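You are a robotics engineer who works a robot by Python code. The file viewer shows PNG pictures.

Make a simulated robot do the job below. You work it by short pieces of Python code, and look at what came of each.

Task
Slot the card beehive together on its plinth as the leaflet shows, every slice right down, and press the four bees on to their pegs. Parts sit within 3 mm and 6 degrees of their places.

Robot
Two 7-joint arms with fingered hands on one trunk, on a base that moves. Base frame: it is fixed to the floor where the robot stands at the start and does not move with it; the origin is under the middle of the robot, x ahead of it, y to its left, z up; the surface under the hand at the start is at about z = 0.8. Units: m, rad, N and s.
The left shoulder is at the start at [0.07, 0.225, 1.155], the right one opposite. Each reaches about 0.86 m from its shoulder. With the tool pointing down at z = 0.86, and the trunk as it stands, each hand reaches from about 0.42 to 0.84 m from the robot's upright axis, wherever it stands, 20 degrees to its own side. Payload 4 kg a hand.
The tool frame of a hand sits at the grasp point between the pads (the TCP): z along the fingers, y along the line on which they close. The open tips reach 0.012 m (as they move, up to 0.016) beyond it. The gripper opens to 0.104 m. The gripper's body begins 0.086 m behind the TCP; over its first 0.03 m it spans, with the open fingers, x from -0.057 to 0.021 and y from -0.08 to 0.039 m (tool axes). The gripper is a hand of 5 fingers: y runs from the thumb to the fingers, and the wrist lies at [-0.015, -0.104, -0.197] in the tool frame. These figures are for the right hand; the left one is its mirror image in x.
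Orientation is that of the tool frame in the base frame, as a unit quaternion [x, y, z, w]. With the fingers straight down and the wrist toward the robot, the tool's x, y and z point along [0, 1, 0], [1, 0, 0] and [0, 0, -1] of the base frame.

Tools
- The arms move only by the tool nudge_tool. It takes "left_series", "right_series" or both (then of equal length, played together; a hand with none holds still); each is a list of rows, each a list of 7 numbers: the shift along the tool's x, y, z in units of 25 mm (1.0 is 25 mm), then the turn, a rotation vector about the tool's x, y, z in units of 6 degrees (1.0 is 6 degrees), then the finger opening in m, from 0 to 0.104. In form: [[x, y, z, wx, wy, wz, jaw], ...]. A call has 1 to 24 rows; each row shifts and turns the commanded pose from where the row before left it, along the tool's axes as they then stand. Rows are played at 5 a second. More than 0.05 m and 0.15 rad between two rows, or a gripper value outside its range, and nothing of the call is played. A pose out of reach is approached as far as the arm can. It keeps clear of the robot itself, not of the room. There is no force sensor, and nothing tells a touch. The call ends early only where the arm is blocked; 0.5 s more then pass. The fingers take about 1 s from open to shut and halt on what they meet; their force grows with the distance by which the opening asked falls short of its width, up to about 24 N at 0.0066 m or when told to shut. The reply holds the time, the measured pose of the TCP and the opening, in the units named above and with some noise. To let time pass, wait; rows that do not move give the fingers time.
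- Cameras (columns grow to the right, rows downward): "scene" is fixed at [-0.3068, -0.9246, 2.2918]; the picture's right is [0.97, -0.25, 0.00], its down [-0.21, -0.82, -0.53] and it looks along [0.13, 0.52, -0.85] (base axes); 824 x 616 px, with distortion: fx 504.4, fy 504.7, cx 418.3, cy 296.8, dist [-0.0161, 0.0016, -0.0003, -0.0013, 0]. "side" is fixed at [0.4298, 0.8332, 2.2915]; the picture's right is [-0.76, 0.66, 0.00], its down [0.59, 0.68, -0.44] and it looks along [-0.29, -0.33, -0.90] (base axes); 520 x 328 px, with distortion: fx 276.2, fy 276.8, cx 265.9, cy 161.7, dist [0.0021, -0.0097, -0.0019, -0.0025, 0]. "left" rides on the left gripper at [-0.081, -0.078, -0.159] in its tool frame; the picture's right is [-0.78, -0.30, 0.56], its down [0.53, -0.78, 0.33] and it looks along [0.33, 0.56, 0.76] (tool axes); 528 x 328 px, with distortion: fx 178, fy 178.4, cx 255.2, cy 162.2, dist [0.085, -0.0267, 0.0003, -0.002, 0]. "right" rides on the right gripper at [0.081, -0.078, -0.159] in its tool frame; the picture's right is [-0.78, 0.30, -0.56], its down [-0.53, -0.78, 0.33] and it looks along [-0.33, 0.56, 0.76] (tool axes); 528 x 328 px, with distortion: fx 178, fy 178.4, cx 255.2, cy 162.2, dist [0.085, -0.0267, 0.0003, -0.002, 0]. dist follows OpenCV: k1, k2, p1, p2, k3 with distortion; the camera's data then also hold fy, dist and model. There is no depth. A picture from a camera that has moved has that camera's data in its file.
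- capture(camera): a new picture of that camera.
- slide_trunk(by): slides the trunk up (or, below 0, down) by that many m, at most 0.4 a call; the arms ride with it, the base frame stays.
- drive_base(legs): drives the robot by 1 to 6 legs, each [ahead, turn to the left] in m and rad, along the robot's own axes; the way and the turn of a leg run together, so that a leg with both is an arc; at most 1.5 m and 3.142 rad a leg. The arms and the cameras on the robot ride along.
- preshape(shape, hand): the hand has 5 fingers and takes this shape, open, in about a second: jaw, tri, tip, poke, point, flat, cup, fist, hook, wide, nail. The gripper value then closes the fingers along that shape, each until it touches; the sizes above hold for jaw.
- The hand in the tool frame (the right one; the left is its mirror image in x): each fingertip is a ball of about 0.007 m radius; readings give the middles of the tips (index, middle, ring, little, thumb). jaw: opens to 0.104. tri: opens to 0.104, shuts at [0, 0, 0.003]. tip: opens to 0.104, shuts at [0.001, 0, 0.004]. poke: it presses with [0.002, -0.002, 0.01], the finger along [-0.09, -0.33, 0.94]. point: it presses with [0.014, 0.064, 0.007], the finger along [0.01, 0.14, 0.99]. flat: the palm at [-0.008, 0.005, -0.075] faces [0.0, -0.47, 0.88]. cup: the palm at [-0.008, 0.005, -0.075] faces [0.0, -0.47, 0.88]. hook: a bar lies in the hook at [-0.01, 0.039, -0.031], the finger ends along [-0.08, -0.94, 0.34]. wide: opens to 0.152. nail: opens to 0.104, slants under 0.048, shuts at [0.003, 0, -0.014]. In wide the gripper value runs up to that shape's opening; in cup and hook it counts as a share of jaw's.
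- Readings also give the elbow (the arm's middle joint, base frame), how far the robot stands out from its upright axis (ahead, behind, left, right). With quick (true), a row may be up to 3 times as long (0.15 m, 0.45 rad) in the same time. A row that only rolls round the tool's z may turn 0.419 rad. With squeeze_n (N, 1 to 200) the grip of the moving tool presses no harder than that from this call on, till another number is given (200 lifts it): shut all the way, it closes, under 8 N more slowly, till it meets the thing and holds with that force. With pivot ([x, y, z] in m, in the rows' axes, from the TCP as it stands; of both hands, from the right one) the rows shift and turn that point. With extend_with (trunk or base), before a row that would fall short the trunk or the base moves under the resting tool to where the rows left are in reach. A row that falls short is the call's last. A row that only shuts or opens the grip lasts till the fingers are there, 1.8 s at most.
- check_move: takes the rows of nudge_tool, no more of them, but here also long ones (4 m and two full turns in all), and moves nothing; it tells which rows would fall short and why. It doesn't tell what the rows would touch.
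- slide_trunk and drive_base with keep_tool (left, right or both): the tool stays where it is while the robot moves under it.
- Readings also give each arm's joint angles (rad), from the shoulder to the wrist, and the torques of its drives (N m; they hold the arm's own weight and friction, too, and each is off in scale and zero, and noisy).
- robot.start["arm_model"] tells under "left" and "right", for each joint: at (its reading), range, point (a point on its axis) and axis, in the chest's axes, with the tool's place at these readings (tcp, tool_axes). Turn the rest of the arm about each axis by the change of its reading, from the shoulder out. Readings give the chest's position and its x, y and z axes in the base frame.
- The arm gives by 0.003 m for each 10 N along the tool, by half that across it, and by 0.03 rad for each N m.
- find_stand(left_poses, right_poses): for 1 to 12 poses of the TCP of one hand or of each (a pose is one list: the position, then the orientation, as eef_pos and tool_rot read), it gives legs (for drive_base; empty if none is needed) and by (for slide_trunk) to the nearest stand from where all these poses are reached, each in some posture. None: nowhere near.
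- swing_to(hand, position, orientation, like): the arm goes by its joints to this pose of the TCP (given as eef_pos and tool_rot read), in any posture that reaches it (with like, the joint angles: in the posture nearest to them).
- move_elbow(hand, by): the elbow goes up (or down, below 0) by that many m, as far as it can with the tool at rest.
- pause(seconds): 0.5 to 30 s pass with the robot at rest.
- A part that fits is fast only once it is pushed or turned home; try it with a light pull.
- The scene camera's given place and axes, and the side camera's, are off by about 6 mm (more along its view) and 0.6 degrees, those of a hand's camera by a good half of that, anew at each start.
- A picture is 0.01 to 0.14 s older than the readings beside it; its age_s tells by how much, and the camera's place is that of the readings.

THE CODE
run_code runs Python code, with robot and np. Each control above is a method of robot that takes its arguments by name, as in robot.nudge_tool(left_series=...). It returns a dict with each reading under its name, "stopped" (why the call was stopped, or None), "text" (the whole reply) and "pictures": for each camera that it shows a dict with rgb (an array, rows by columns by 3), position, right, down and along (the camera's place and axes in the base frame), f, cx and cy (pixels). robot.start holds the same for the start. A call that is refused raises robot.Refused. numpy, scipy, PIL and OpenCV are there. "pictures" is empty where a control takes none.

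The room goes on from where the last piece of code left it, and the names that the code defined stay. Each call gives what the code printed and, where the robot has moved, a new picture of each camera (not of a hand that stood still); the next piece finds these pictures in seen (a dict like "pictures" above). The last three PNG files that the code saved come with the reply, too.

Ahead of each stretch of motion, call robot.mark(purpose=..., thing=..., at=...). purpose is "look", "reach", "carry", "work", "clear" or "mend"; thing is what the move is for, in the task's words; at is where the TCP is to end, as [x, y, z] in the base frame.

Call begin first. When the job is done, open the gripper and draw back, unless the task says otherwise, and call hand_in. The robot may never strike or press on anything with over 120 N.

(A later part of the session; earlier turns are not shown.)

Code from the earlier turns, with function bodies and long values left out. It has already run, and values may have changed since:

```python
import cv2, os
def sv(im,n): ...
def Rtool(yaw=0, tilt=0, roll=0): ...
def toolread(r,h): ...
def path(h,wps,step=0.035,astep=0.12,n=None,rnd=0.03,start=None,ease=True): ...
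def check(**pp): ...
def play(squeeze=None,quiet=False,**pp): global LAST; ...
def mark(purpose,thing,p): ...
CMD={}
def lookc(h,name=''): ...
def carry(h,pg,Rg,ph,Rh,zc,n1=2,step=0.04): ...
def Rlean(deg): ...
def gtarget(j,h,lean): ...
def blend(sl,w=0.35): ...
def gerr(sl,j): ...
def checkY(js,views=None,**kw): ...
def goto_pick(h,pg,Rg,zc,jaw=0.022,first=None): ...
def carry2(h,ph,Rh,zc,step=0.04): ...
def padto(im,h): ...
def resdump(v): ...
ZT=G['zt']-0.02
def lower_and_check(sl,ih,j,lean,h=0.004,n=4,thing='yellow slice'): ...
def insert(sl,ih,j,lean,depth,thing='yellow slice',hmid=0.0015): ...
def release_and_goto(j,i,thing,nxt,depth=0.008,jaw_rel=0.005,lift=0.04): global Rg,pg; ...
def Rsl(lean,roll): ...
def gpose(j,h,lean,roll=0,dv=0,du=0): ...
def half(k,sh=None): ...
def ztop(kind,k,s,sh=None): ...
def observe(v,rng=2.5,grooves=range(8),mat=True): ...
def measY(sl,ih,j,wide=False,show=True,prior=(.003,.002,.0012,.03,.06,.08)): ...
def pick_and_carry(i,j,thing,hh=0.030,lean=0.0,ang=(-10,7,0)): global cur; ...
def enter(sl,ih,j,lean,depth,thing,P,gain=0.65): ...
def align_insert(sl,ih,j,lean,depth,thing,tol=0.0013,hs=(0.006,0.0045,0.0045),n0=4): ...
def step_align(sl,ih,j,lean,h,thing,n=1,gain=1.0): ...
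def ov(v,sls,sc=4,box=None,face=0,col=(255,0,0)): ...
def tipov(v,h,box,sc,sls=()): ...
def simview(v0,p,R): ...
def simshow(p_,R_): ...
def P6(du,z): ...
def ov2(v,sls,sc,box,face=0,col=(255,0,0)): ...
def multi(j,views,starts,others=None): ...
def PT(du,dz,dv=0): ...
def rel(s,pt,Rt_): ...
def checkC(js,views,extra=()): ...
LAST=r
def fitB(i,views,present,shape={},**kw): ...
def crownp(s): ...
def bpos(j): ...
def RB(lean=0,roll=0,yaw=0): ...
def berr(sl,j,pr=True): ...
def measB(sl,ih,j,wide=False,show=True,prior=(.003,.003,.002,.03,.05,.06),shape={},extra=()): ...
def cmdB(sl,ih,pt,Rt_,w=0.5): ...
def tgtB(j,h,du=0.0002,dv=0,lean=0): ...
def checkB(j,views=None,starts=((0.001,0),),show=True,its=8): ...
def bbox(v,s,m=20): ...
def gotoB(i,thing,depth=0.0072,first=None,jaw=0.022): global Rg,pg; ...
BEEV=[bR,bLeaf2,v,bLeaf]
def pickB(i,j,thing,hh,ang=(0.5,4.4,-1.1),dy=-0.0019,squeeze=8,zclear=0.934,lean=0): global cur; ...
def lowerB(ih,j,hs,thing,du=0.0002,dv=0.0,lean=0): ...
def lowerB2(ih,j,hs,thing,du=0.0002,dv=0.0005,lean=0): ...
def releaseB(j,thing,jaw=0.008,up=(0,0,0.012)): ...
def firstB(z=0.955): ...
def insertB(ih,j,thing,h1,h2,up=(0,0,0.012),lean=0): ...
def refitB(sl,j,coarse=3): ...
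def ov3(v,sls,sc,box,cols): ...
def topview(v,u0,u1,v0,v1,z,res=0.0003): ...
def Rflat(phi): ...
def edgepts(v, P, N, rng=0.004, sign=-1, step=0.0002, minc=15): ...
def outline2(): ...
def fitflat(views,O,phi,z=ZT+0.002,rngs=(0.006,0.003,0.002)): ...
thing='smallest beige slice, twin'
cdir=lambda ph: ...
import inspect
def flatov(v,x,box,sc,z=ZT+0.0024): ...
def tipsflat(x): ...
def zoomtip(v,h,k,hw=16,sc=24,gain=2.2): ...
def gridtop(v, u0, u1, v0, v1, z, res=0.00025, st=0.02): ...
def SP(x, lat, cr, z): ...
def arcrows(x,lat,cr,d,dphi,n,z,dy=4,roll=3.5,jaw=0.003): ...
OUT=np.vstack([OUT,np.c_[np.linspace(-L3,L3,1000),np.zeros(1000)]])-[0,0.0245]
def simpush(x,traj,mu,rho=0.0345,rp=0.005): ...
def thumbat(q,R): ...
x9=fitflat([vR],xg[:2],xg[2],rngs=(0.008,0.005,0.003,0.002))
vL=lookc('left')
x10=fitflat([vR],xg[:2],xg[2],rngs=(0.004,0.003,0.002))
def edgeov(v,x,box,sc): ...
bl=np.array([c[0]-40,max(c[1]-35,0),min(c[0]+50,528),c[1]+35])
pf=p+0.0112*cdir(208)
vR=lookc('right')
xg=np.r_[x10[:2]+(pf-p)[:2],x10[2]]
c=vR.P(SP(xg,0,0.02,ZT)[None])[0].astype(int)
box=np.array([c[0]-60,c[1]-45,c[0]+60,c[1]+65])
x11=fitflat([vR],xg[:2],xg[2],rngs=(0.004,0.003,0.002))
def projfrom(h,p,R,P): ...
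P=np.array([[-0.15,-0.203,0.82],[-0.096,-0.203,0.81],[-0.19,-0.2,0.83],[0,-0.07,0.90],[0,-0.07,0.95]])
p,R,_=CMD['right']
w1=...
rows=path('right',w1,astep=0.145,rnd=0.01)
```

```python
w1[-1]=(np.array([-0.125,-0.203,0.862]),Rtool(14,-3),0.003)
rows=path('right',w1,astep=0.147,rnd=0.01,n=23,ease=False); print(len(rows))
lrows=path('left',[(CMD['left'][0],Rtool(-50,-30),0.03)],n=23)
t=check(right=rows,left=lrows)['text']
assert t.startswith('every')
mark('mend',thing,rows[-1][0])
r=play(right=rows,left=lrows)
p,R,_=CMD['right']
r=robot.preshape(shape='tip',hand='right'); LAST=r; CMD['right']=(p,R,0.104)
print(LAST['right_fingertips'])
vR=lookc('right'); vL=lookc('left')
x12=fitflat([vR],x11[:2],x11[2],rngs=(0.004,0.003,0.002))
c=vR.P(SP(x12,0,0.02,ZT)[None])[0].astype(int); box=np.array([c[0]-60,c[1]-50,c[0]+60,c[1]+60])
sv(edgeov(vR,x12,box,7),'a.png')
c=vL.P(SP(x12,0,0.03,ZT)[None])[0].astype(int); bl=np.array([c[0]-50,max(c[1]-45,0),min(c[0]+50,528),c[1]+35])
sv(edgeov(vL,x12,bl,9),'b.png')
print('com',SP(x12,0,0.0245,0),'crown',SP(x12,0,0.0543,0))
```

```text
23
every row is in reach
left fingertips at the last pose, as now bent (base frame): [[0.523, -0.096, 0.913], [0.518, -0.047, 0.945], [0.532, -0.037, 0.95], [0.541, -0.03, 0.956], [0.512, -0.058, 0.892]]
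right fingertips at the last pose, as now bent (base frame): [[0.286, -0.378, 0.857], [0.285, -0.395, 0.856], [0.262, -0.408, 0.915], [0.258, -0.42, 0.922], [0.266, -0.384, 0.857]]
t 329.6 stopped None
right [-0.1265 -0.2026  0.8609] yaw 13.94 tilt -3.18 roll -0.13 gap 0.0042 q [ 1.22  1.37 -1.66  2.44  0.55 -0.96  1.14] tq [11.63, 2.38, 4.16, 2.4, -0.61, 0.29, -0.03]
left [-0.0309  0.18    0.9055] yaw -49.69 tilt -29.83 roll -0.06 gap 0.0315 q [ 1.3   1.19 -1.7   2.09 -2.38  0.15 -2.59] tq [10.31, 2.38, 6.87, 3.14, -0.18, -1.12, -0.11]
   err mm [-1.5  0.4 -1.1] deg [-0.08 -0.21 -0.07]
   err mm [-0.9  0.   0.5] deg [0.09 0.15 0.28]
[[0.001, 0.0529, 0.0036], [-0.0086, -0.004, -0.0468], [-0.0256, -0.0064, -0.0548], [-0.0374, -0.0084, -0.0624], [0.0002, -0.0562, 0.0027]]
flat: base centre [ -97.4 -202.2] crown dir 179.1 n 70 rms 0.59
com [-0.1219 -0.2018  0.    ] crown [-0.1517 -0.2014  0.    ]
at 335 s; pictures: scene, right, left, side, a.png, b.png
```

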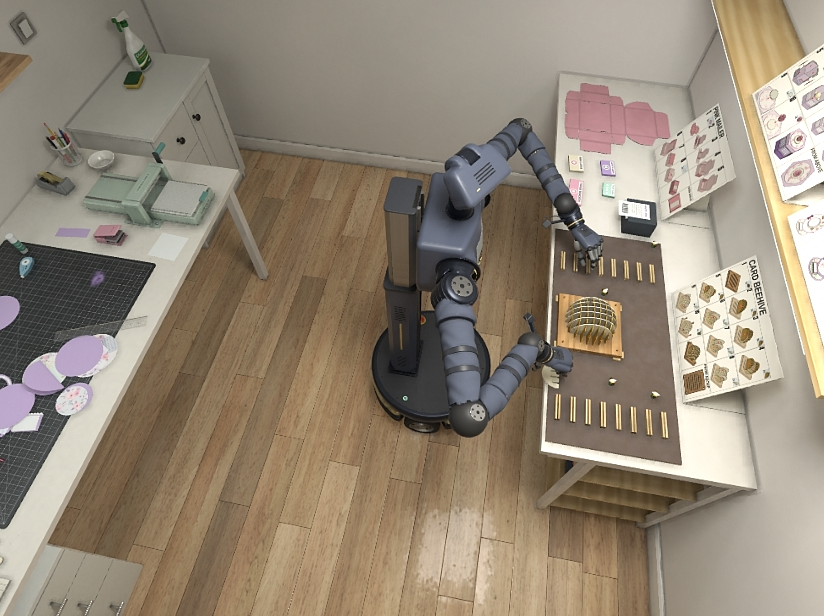

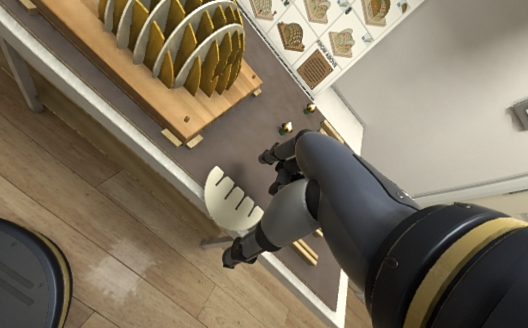

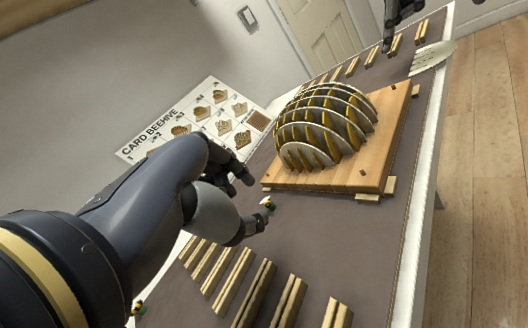

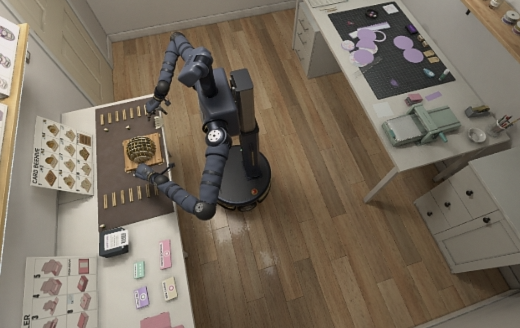

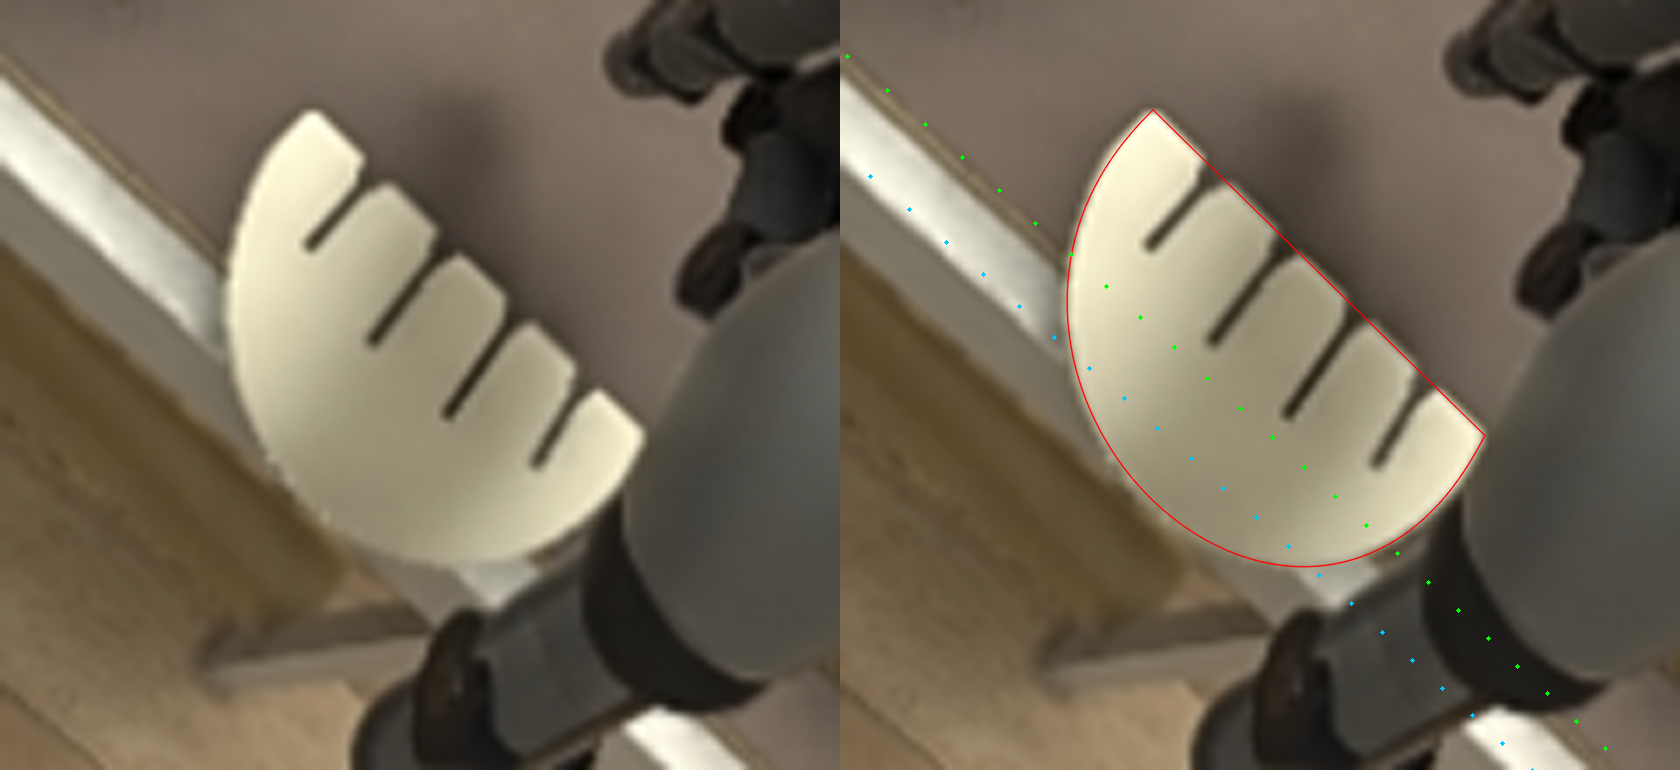

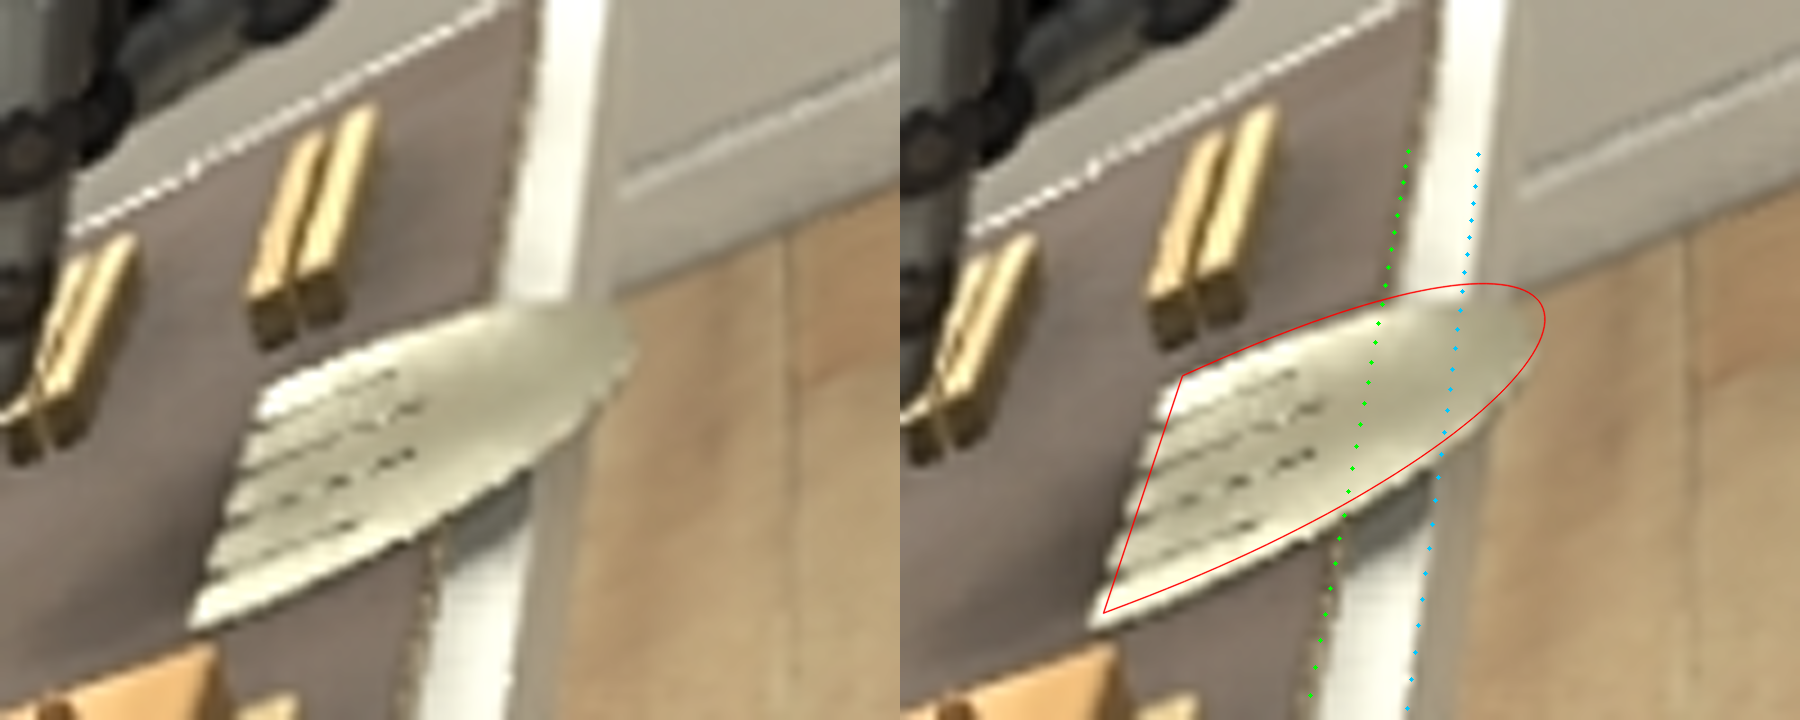

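```python
VS=-0.2020
Rs=Rtool(1,-70)
pC=np.array([-0.1645,VS,0.8127])
w=[(np.array([-0.138,-0.203,0.856]),Rtool(6,-28),0.05),(np.array([-0.166,VS,0.834]),Rtool(2,-58),0.02),(pC,Rs,0.014)]
rows=path('right',w,astep=0.12,rnd=0.01)
for q in rows:
    g=q[2]/2+0.0075; print(np.round(q[0],4), round(q[2],3),np.round((q[0]+np.array([[0,g,0.0036],[0,-g,0.003]])@q[1].T-[0,0,ZT])*1e3,0).tolist())
t=check(right=rows)['text']
```

```text
[-0.1268 -0.203   0.8612] 0.097 [[-72.0, -190.0, 55.0], [-181.0, -215.0, 43.0]]
[-0.1296 -0.203   0.8599] 0.085 [[-81.0, -193.0, 58.0], [-177.0, -212.0, 38.0]]
[-0.1325 -0.203   0.8585] 0.073 [[-90.0, -196.0, 60.0], [-173.0, -210.0, 34.0]]
[-0.1354 -0.203   0.8572] 0.061 [[-100.0, -198.0, 60.0], [-169.0, -208.0, 31.0]]
[-0.1388 -0.203   0.8554] 0.049 [[-109.0, -200.0, 59.0], [-165.0, -206.0, 29.0]]
[-0.1441 -0.2028  0.8512] 0.043 [[-118.0, -200.0, 56.0], [-166.0, -205.0, 24.0]]
[-0.1495 -0.2026  0.847 ] 0.038 [[-127.0, -201.0, 53.0], [-168.0, -204.0, 19.0]]
[-0.1549 -0.2024  0.8427] 0.032 [[-136.0, -201.0, 48.0], [-169.0, -203.0, 15.0]]
[-0.1604 -0.2022  0.8384] 0.026 [[-145.0, -201.0, 44.0], [-171.0, -203.0, 12.0]]
[-0.1653 -0.202   0.8337] 0.02 [[-153.0, -202.0, 38.0], [-172.0, -202.0, 9.0]]
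[-0.1653 -0.202   0.8243] 0.017 [[-155.0, -202.0, 28.0], [-170.0, -202.0, -0.0]]
[-0.1648 -0.202   0.8169] 0.015 [[-156.0, -202.0, 21.0], [-168.0, -202.0, -7.0]]
[-0.1645 -0.202   0.8127] 0.014 [[-156.0, -202.0, 16.0], [-167.0, -202.0, -11.0]]
right hand would fall short: row 3, 4, 5, 6, 7 (row 3: joint 4 at its end (1 is at the shoulder); short by 0.003 m and 0.07 rad; another posture of the arm reaches the last pose; with extend_with the robot looks for a place from which the rows are in reach)
right fingertips at the last pose, as now bent (base frame): [[0.261, -0.377, 0.861], [0.195, -0.359, 0.823], [0.181, -0.371, 0.823], [0.17, -0.379, 0.825], [0.222, -0.361, 0.754]]
at 337 s; pictures: scene, side
```

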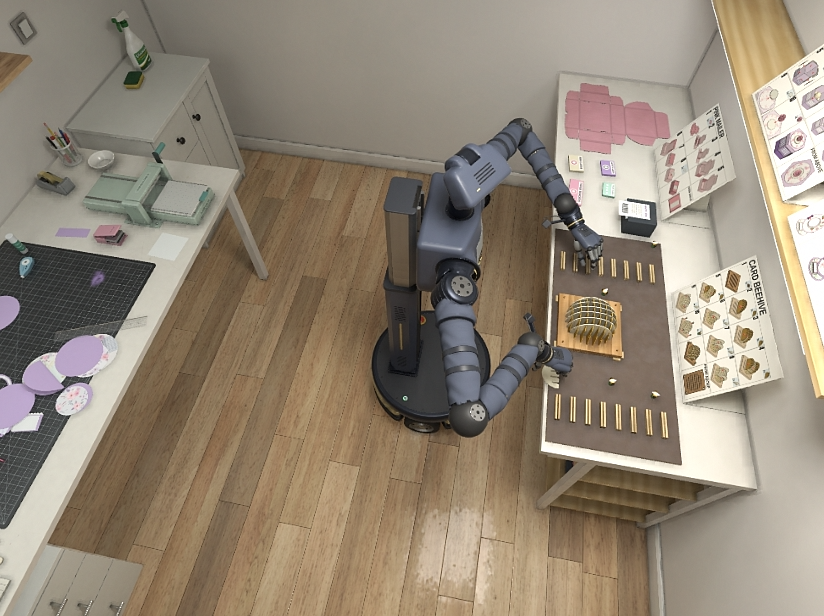

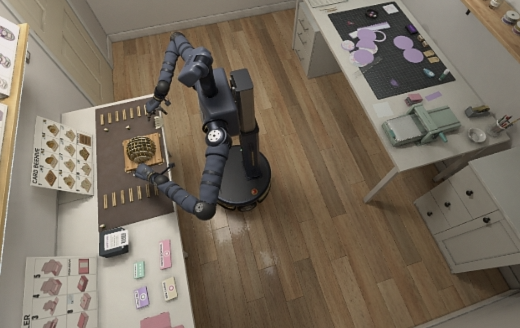

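```python
for uu in (-0.115,-0.105,-0.095):
    w=[(np.array([uu-0.004,-0.203,0.858]),Rtool(9,-16),0.07),(np.array([uu,-0.203,0.856]),Rtool(5,-40),0.035),(np.array([-0.14,VS,0.848]),Rtool(2,-62),0.018),(np.array([-0.166,VS,0.835]),Rtool(1,-69),0.014),(pC,Rs,0.014)]
    rows=path('right',w,astep=0.12,step=0.02,rnd=0.008)
    t=check(right=rows)['text']
    if t.startswith('every'): break
for q in rows:
    g=q[2]/2+0.0075; print(np.round(q[0],4), round(q[2],3),np.round((q[0]+np.array([[0,g,0.0036],[0,-g,0.003]])@q[1].T-[0,0,ZT])*1e3,0).tolist())
```

```text
every row is in reach
right fingertips at the last pose, as now bent (base frame): [[0.26, -0.377, 0.861], [0.195, -0.359, 0.824], [0.18, -0.37, 0.824], [0.169, -0.379, 0.825], [0.222, -0.361, 0.755]]
[-0.1236 -0.203   0.861 ] 0.096 [[-69.0, -191.0, 55.0], [-177.0, -215.0, 44.0]]
[-0.1212 -0.203   0.8595] 0.082 [[-74.0, -194.0, 57.0], [-168.0, -212.0, 38.0]]
[-0.119 -0.203  0.858] 0.069 [[-78.0, -197.0, 58.0], [-158.0, -209.0, 34.0]]
[-0.1179 -0.203   0.8575] 0.061 [[-82.0, -198.0, 60.0], [-151.0, -208.0, 32.0]]
[-0.117 -0.203  0.857] 0.052 [[-86.0, -199.0, 61.0], [-145.0, -206.0, 30.0]]
[-0.116  -0.203   0.8565] 0.044 [[-90.0, -200.0, 61.0], [-139.0, -205.0, 29.0]]
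[-0.1158 -0.203   0.8559] 0.036 [[-94.0, -201.0, 61.0], [-133.0, -205.0, 29.0]]
[-0.1211 -0.2028  0.8541] 0.031 [[-102.0, -201.0, 59.0], [-135.0, -204.0, 27.0]]
[-0.1276 -0.2025  0.852 ] 0.026 [[-112.0, -201.0, 57.0], [-138.0, -203.0, 25.0]]
[-0.1341 -0.2022  0.8499] 0.022 [[-121.0, -202.0, 55.0], [-142.0, -203.0, 24.0]]
[-0.1423 -0.202   0.8468] 0.018 [[-132.0, -202.0, 51.0], [-147.0, -202.0, 22.0]]
[-0.1566 -0.202   0.8397] 0.015 [[-147.0, -202.0, 44.0], [-160.0, -202.0, 16.0]]
[-0.1652 -0.202   0.8298] 0.014 [[-157.0, -202.0, 34.0], [-168.0, -202.0, 7.0]]
[-0.1649 -0.202   0.8192] 0.014 [[-157.0, -202.0, 23.0], [-167.0, -202.0, -4.0]]
[-0.1645 -0.202   0.8127] 0.014 [[-156.0, -202.0, 16.0], [-167.0, -202.0, -11.0]]
at 340 s; pictures: scene, side
```

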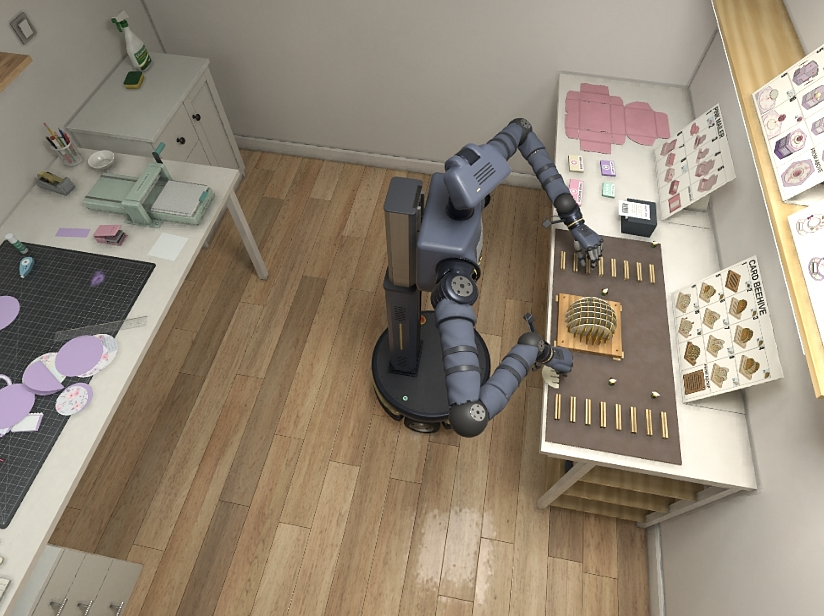

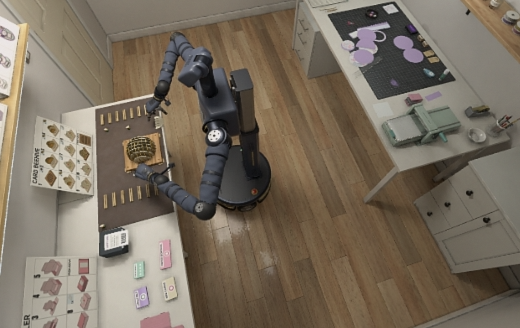

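```python
w=[(np.array([-0.115,-0.203,0.864]),Rtool(9,-16),0.06),(np.array([-0.109,-0.203,0.864]),Rtool(5,-40),0.022),(np.array([-0.14,VS,0.855]),Rtool(2,-62),0.014),(np.array([-0.167,VS,0.841]),Rtool(1,-69),0.014)]
rows=path('right',w,astep=0.12,step=0.02,rnd=0.008)
t=check(right=rows)['text']; assert t.startswith('every')
mark('mend',thing,pC)
r=play(right=rows,squeeze=20)
assert r['stopped'] is None and LAST['right_finger_gap']<0.018 and np.linalg.norm(toolread(LAST,'right')[0]-rows[-1][0])<0.004
r=play(right=path('right',[(pC,Rs,0.014)],step=0.01))
print(LAST['right_fingertips'])
vR=lookc('right'); vL=lookc('left')
def scoopinfo():
    p,R=toolread(LAST,'right'); T=np.array(LAST['right_fingertips'])[[0,4]]; print('index, thumb',np.round((p+T@R.T-[0,0,ZT])*1e3,1).tolist())
scoopinfo()
p,R=toolread(LAST,'right'); c=vR.P(p[None])[0].astype(int); box=np.array([c[0]-75,c[1]-65,c[0]+35,c[1]+45])
sv(edgeov(vR,x12,box,8),'a.png')
bl=np.array([400,10,510,95]); sv(edgeov(vL,x12,bl,8),'b.png')
```

```text
every row is in reach
right fingertips at the last pose, as now bent (base frame): [[0.259, -0.376, 0.889], [0.192, -0.358, 0.853], [0.178, -0.369, 0.853], [0.167, -0.378, 0.854], [0.219, -0.36, 0.783]]
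t 345.0 stopped None
right [-0.1676 -0.2013  0.8389] yaw 0.85 tilt -69.22 roll 0.21 gap 0.0136 q [ 0.53  1.07 -1.95  2.1  -1.56 -1.75  2.14] tq [6.89, 6.89, 1.35, 5.01, -1.04, -0.41, 0.06]
   err mm [-0.6  0.7 -2.1] deg [ 0.08 -0.22  0.05]
t 346.2 stopped None
right [-0.1649 -0.2014  0.8115] yaw 2.18 tilt -70.39 roll -1.18 gap 0.014 q [ 0.5   1.   -1.93  1.98 -1.56 -1.78  2.19] tq [6.73, 6.67, 1.96, 4.42, -0.96, -0.33, 0.08]
   err mm [-0.4  0.6 -1.2] deg [-0.39 -0.4   0.06]
[[-0.0001, 0.0129, 0.0038], [-0.0091, -0.0034, -0.0476], [-0.0256, -0.0064, -0.0548], [-0.0364, -0.0086, -0.0618], [0.0003, -0.0149, 0.0036]]
index, thumb [[-157.0, -201.3, 13.8], [-166.6, -201.2, -12.4]]
at 346 s; pictures: scene, right, side, a.png, b.png
```

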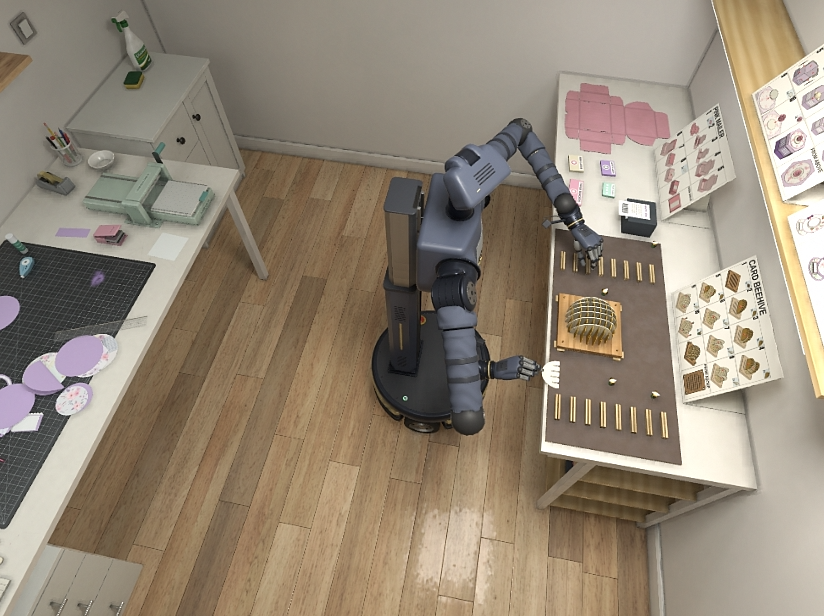

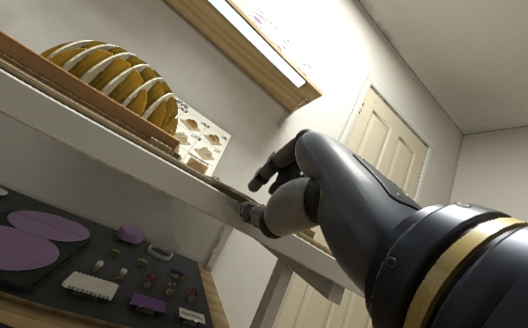

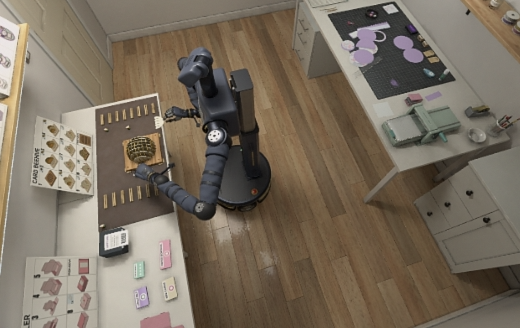

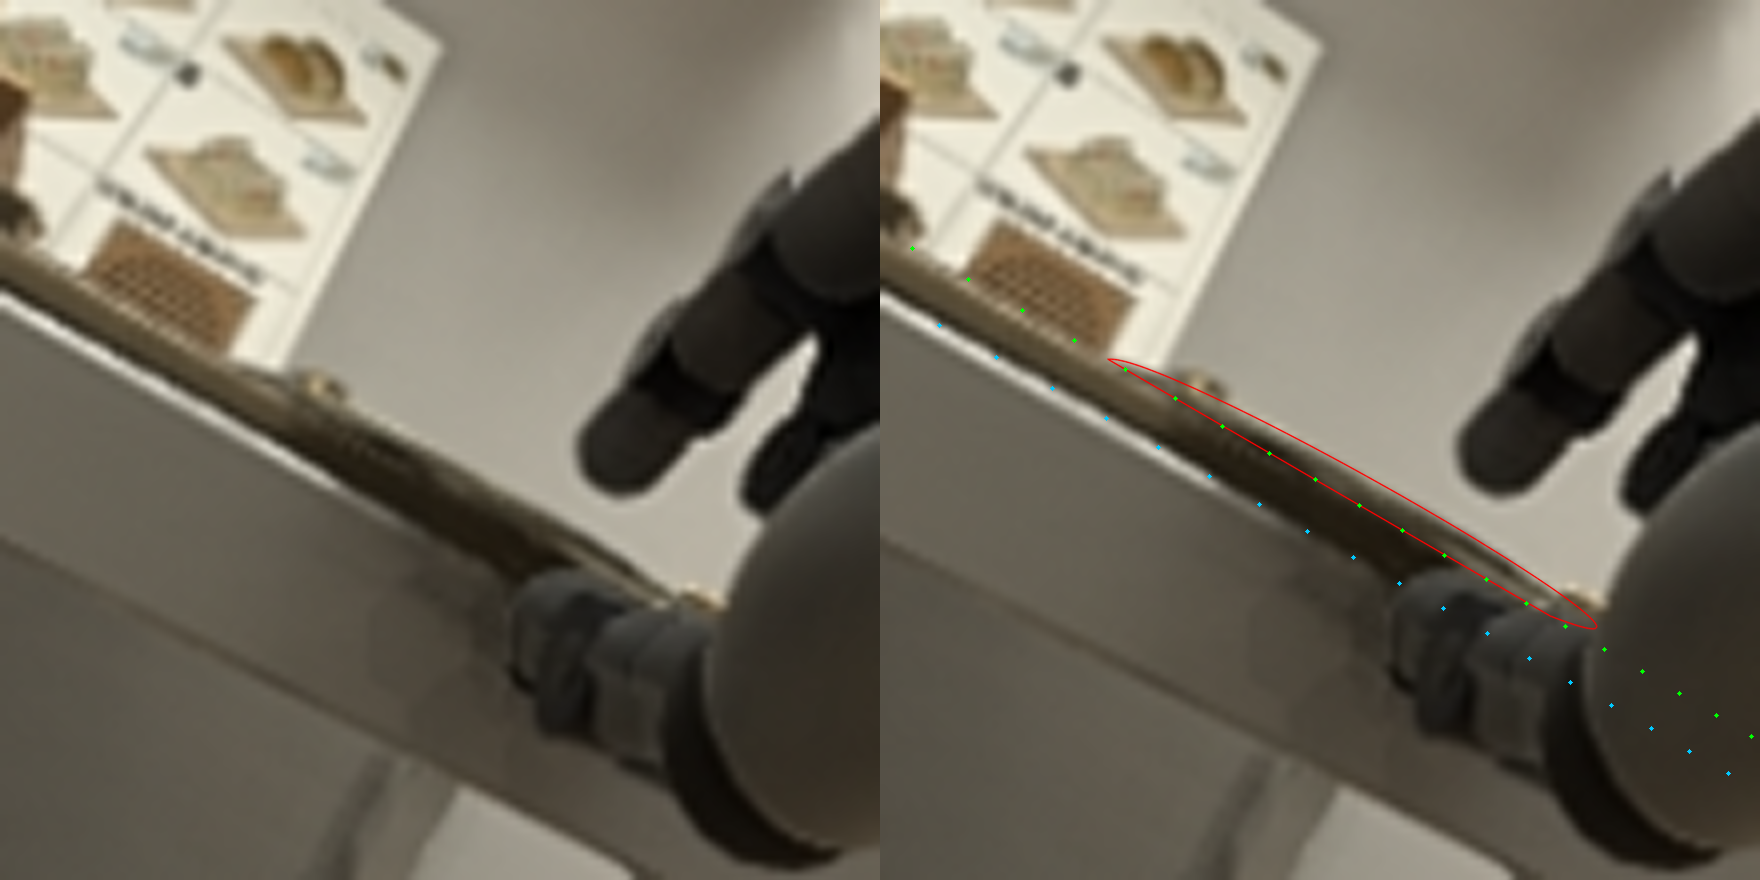

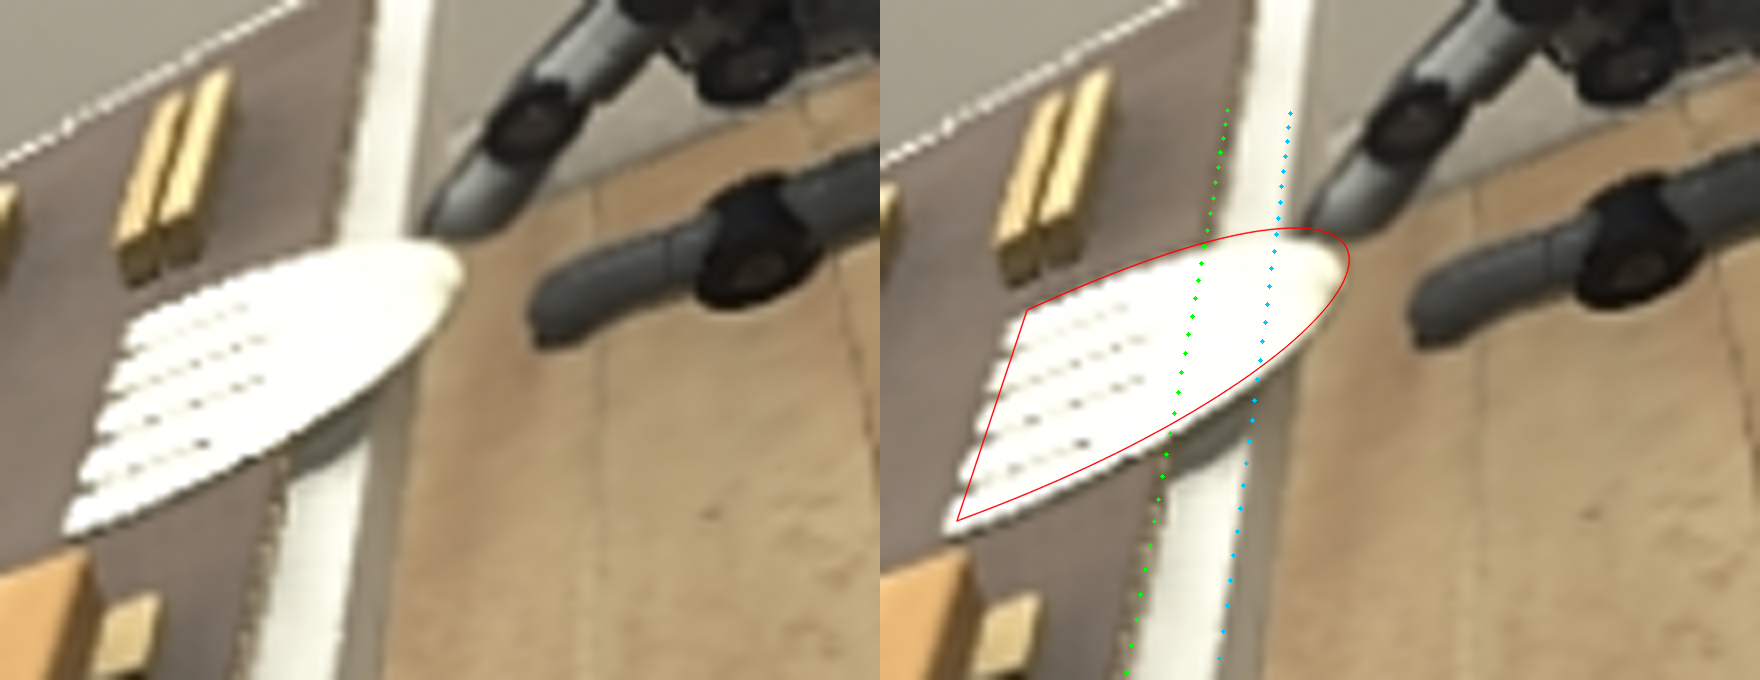

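```python
pts=[(-0.158,0.0053),(-0.151,0.0053),(-0.1465,0.0053),(-0.1452,0.006),(-0.1452,0.0105),(-0.1450,0.0150),(-0.1436,0.018),(-0.1423,0.0200)]
rows=[(np.array([u,VS-0.0005,ZT+h]),Rs,0.014) for u,h in pts]
mark('mend',thing,rows[-1][0])
r=play(right=rows)
vR=lookc('right'); vL=lookc('left'); scoopinfo()
def tiltpose(x,th,du=0):
    c=cdir(x[2]); cc=c*np.cos(np.radians(th))+np.array([0,0,np.sin(np.radians(th))]); lat=cdir(x[2]-90); n=np.cross(lat,cc)
    return np.r_[x[0]+du,x[1],ZT],lat,cc,n
def tiltov(v,x,th,box,sc,du=0,off=(0,0)):
    raw,im=ov(v,[],sc,box=box); o,lat,cc,n=tiltpose(x,th,du)
    Q=OUT[::25]+[0,0.0245]
    for t,col in((0.0024,(255,0,0)),(0,(0,120,255))):
        P=o+t*n+Q[:,:1]*lat+Q[:,1:]*cc; uv=(v.P(P)+off-box[:2]+0.5)*sc-0.5
        cv2.polylines(im,[(uv*16).round().astype(np.int32)],True,col,1,cv2.LINE_AA,4)
    return np.hstack([raw,im])
sv(tiltov(vR,x12,12.5,box,8),'a.png'); sv(tiltov(vL,x12,12.5,bl,8,off=np.array([-1.2,1.0])),'b.png')
```

```text
t 348.2 stopped None
right [-0.1431 -0.2023  0.8277] yaw 1.91 tilt -70.26 roll -0.91 gap 0.014 q [ 0.56  1.03 -1.93  2.02 -1.52 -1.73  2.18] tq [8.52, 6.17, 1.93, 4.56, -1.06, -0.37, 0.06]
   err mm [-0.8  0.2 -0.9] deg [-0.3  -0.27  0.05]
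index, thumb [[-135.2, -202.2, 29.9], [-144.7, -202.1, 3.8]]
at 348 s; pictures: scene, right, side, a.png, b.png
```

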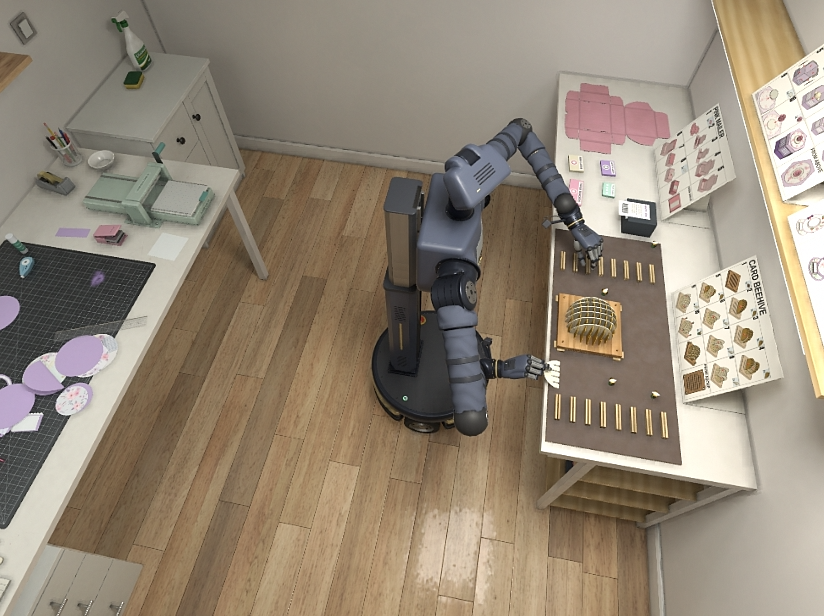

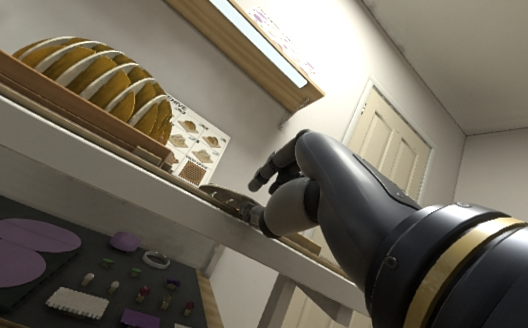

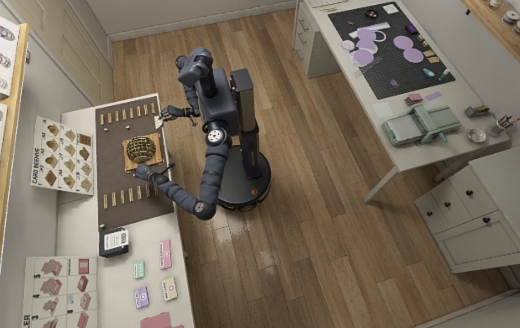

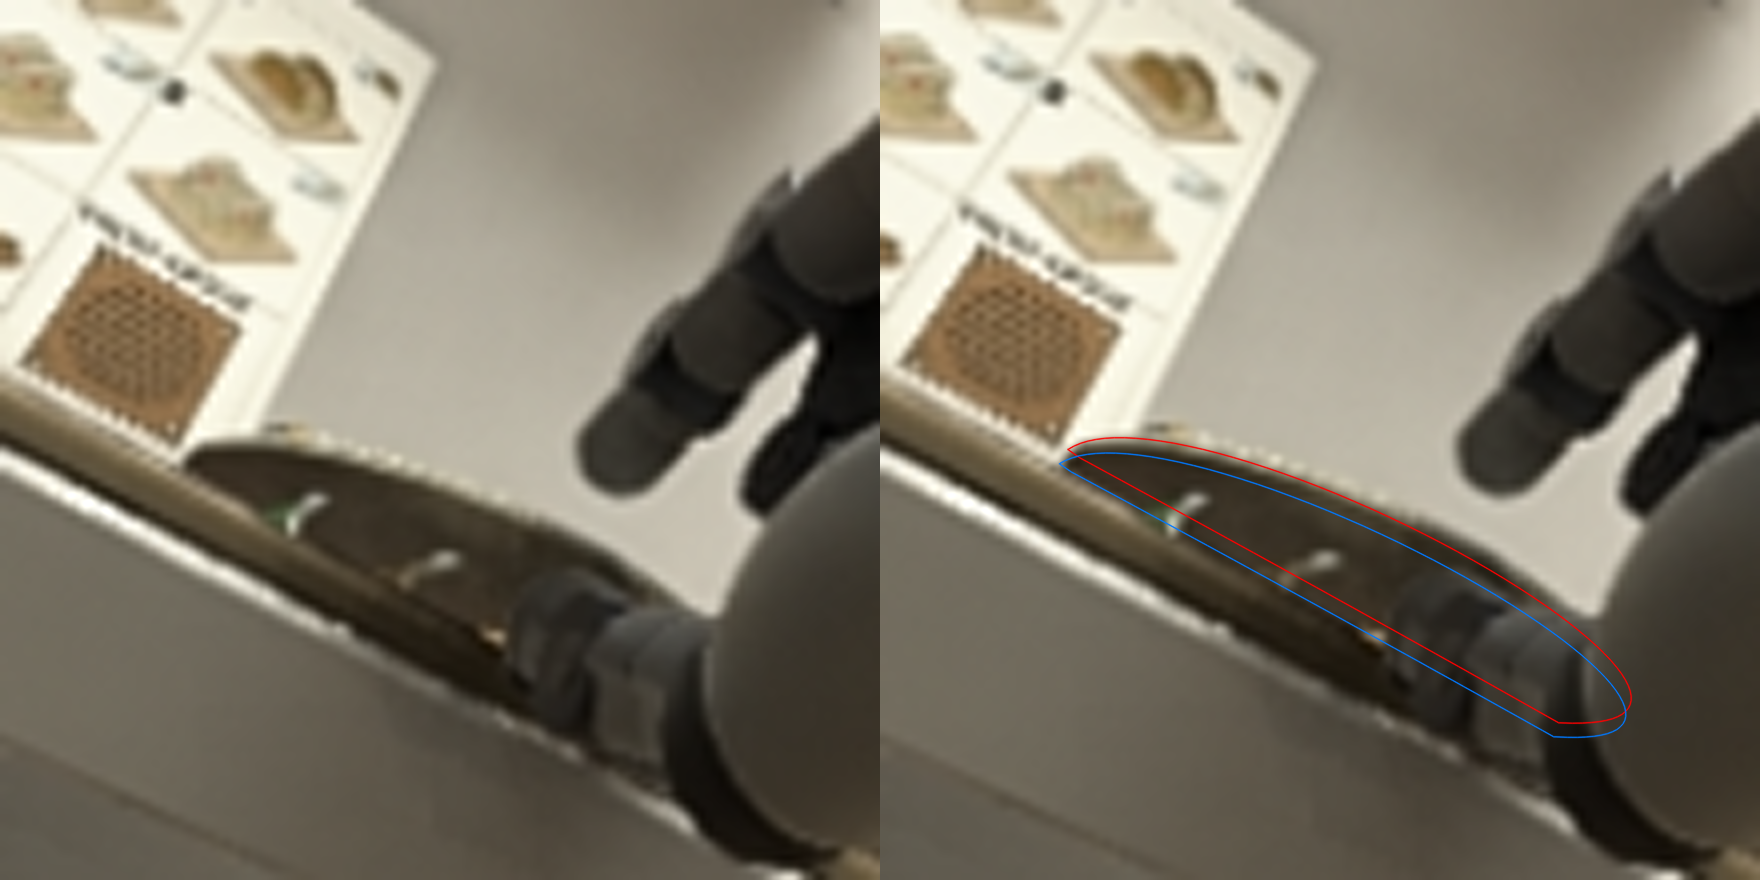

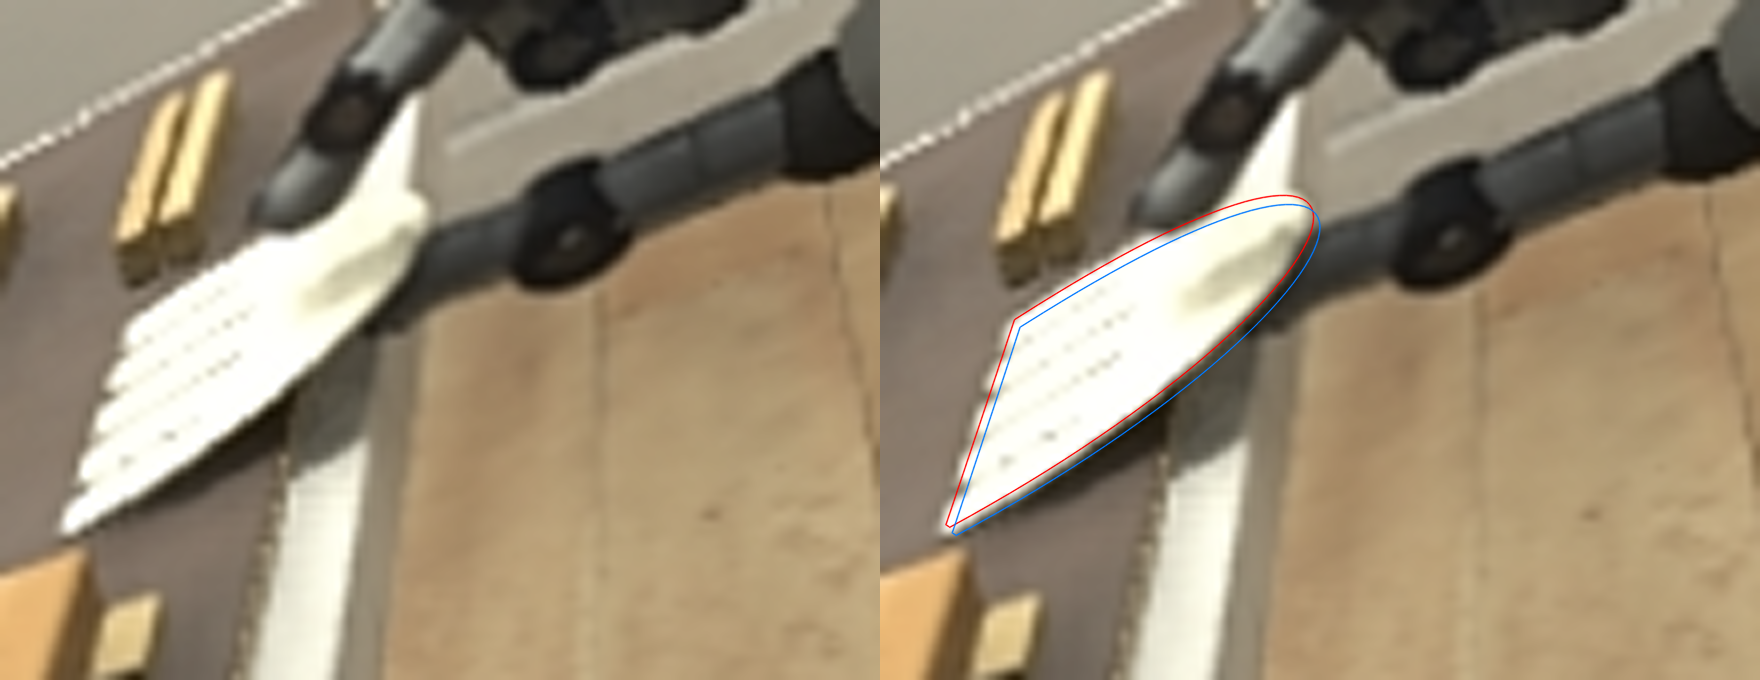

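```python
pg=np.array([-0.1403,VS-0.0005,ZT+0.0195])
mark('mend',thing,pg)
r=play(right=[(pg,Rs,0.014),(pg,Rs,0.0)],squeeze=5)
print(LAST['right_fingertips'])
vR=lookc('right'); vL=lookc('left'); scoopinfo()
sv(tiltov(vR,x12,20,box,8),'a.png'); sv(tiltov(vL,x12,20,bl,8,off=np.array([-1.2,1.0])),'b.png')
```

```text
t 349.4 stopped None
right [-0.1393 -0.2015  0.8275] yaw 1.91 tilt -70.26 roll -0.91 gap 0.0 q [ 0.56  1.03 -1.92  2.01 -1.51 -1.73  2.18] tq [7.67, 7.13, 1.78, 4.57, -1.11, -0.43, 0.03]
   err mm [ 1.   1.  -0.6] deg [-0.3  -0.27  0.05]
[[0.001, 0.0056, 0.004], [-0.0089, -0.0033, -0.0488], [-0.0249, -0.0066, -0.0557], [-0.0367, -0.0076, -0.0627], [0.0005, -0.0075, 0.0033]]
index, thumb [[-133.7, -200.4, 22.8], [-138.7, -201.0, 10.7]]
at 349 s; pictures: scene, right, side, a.png, b.png
```

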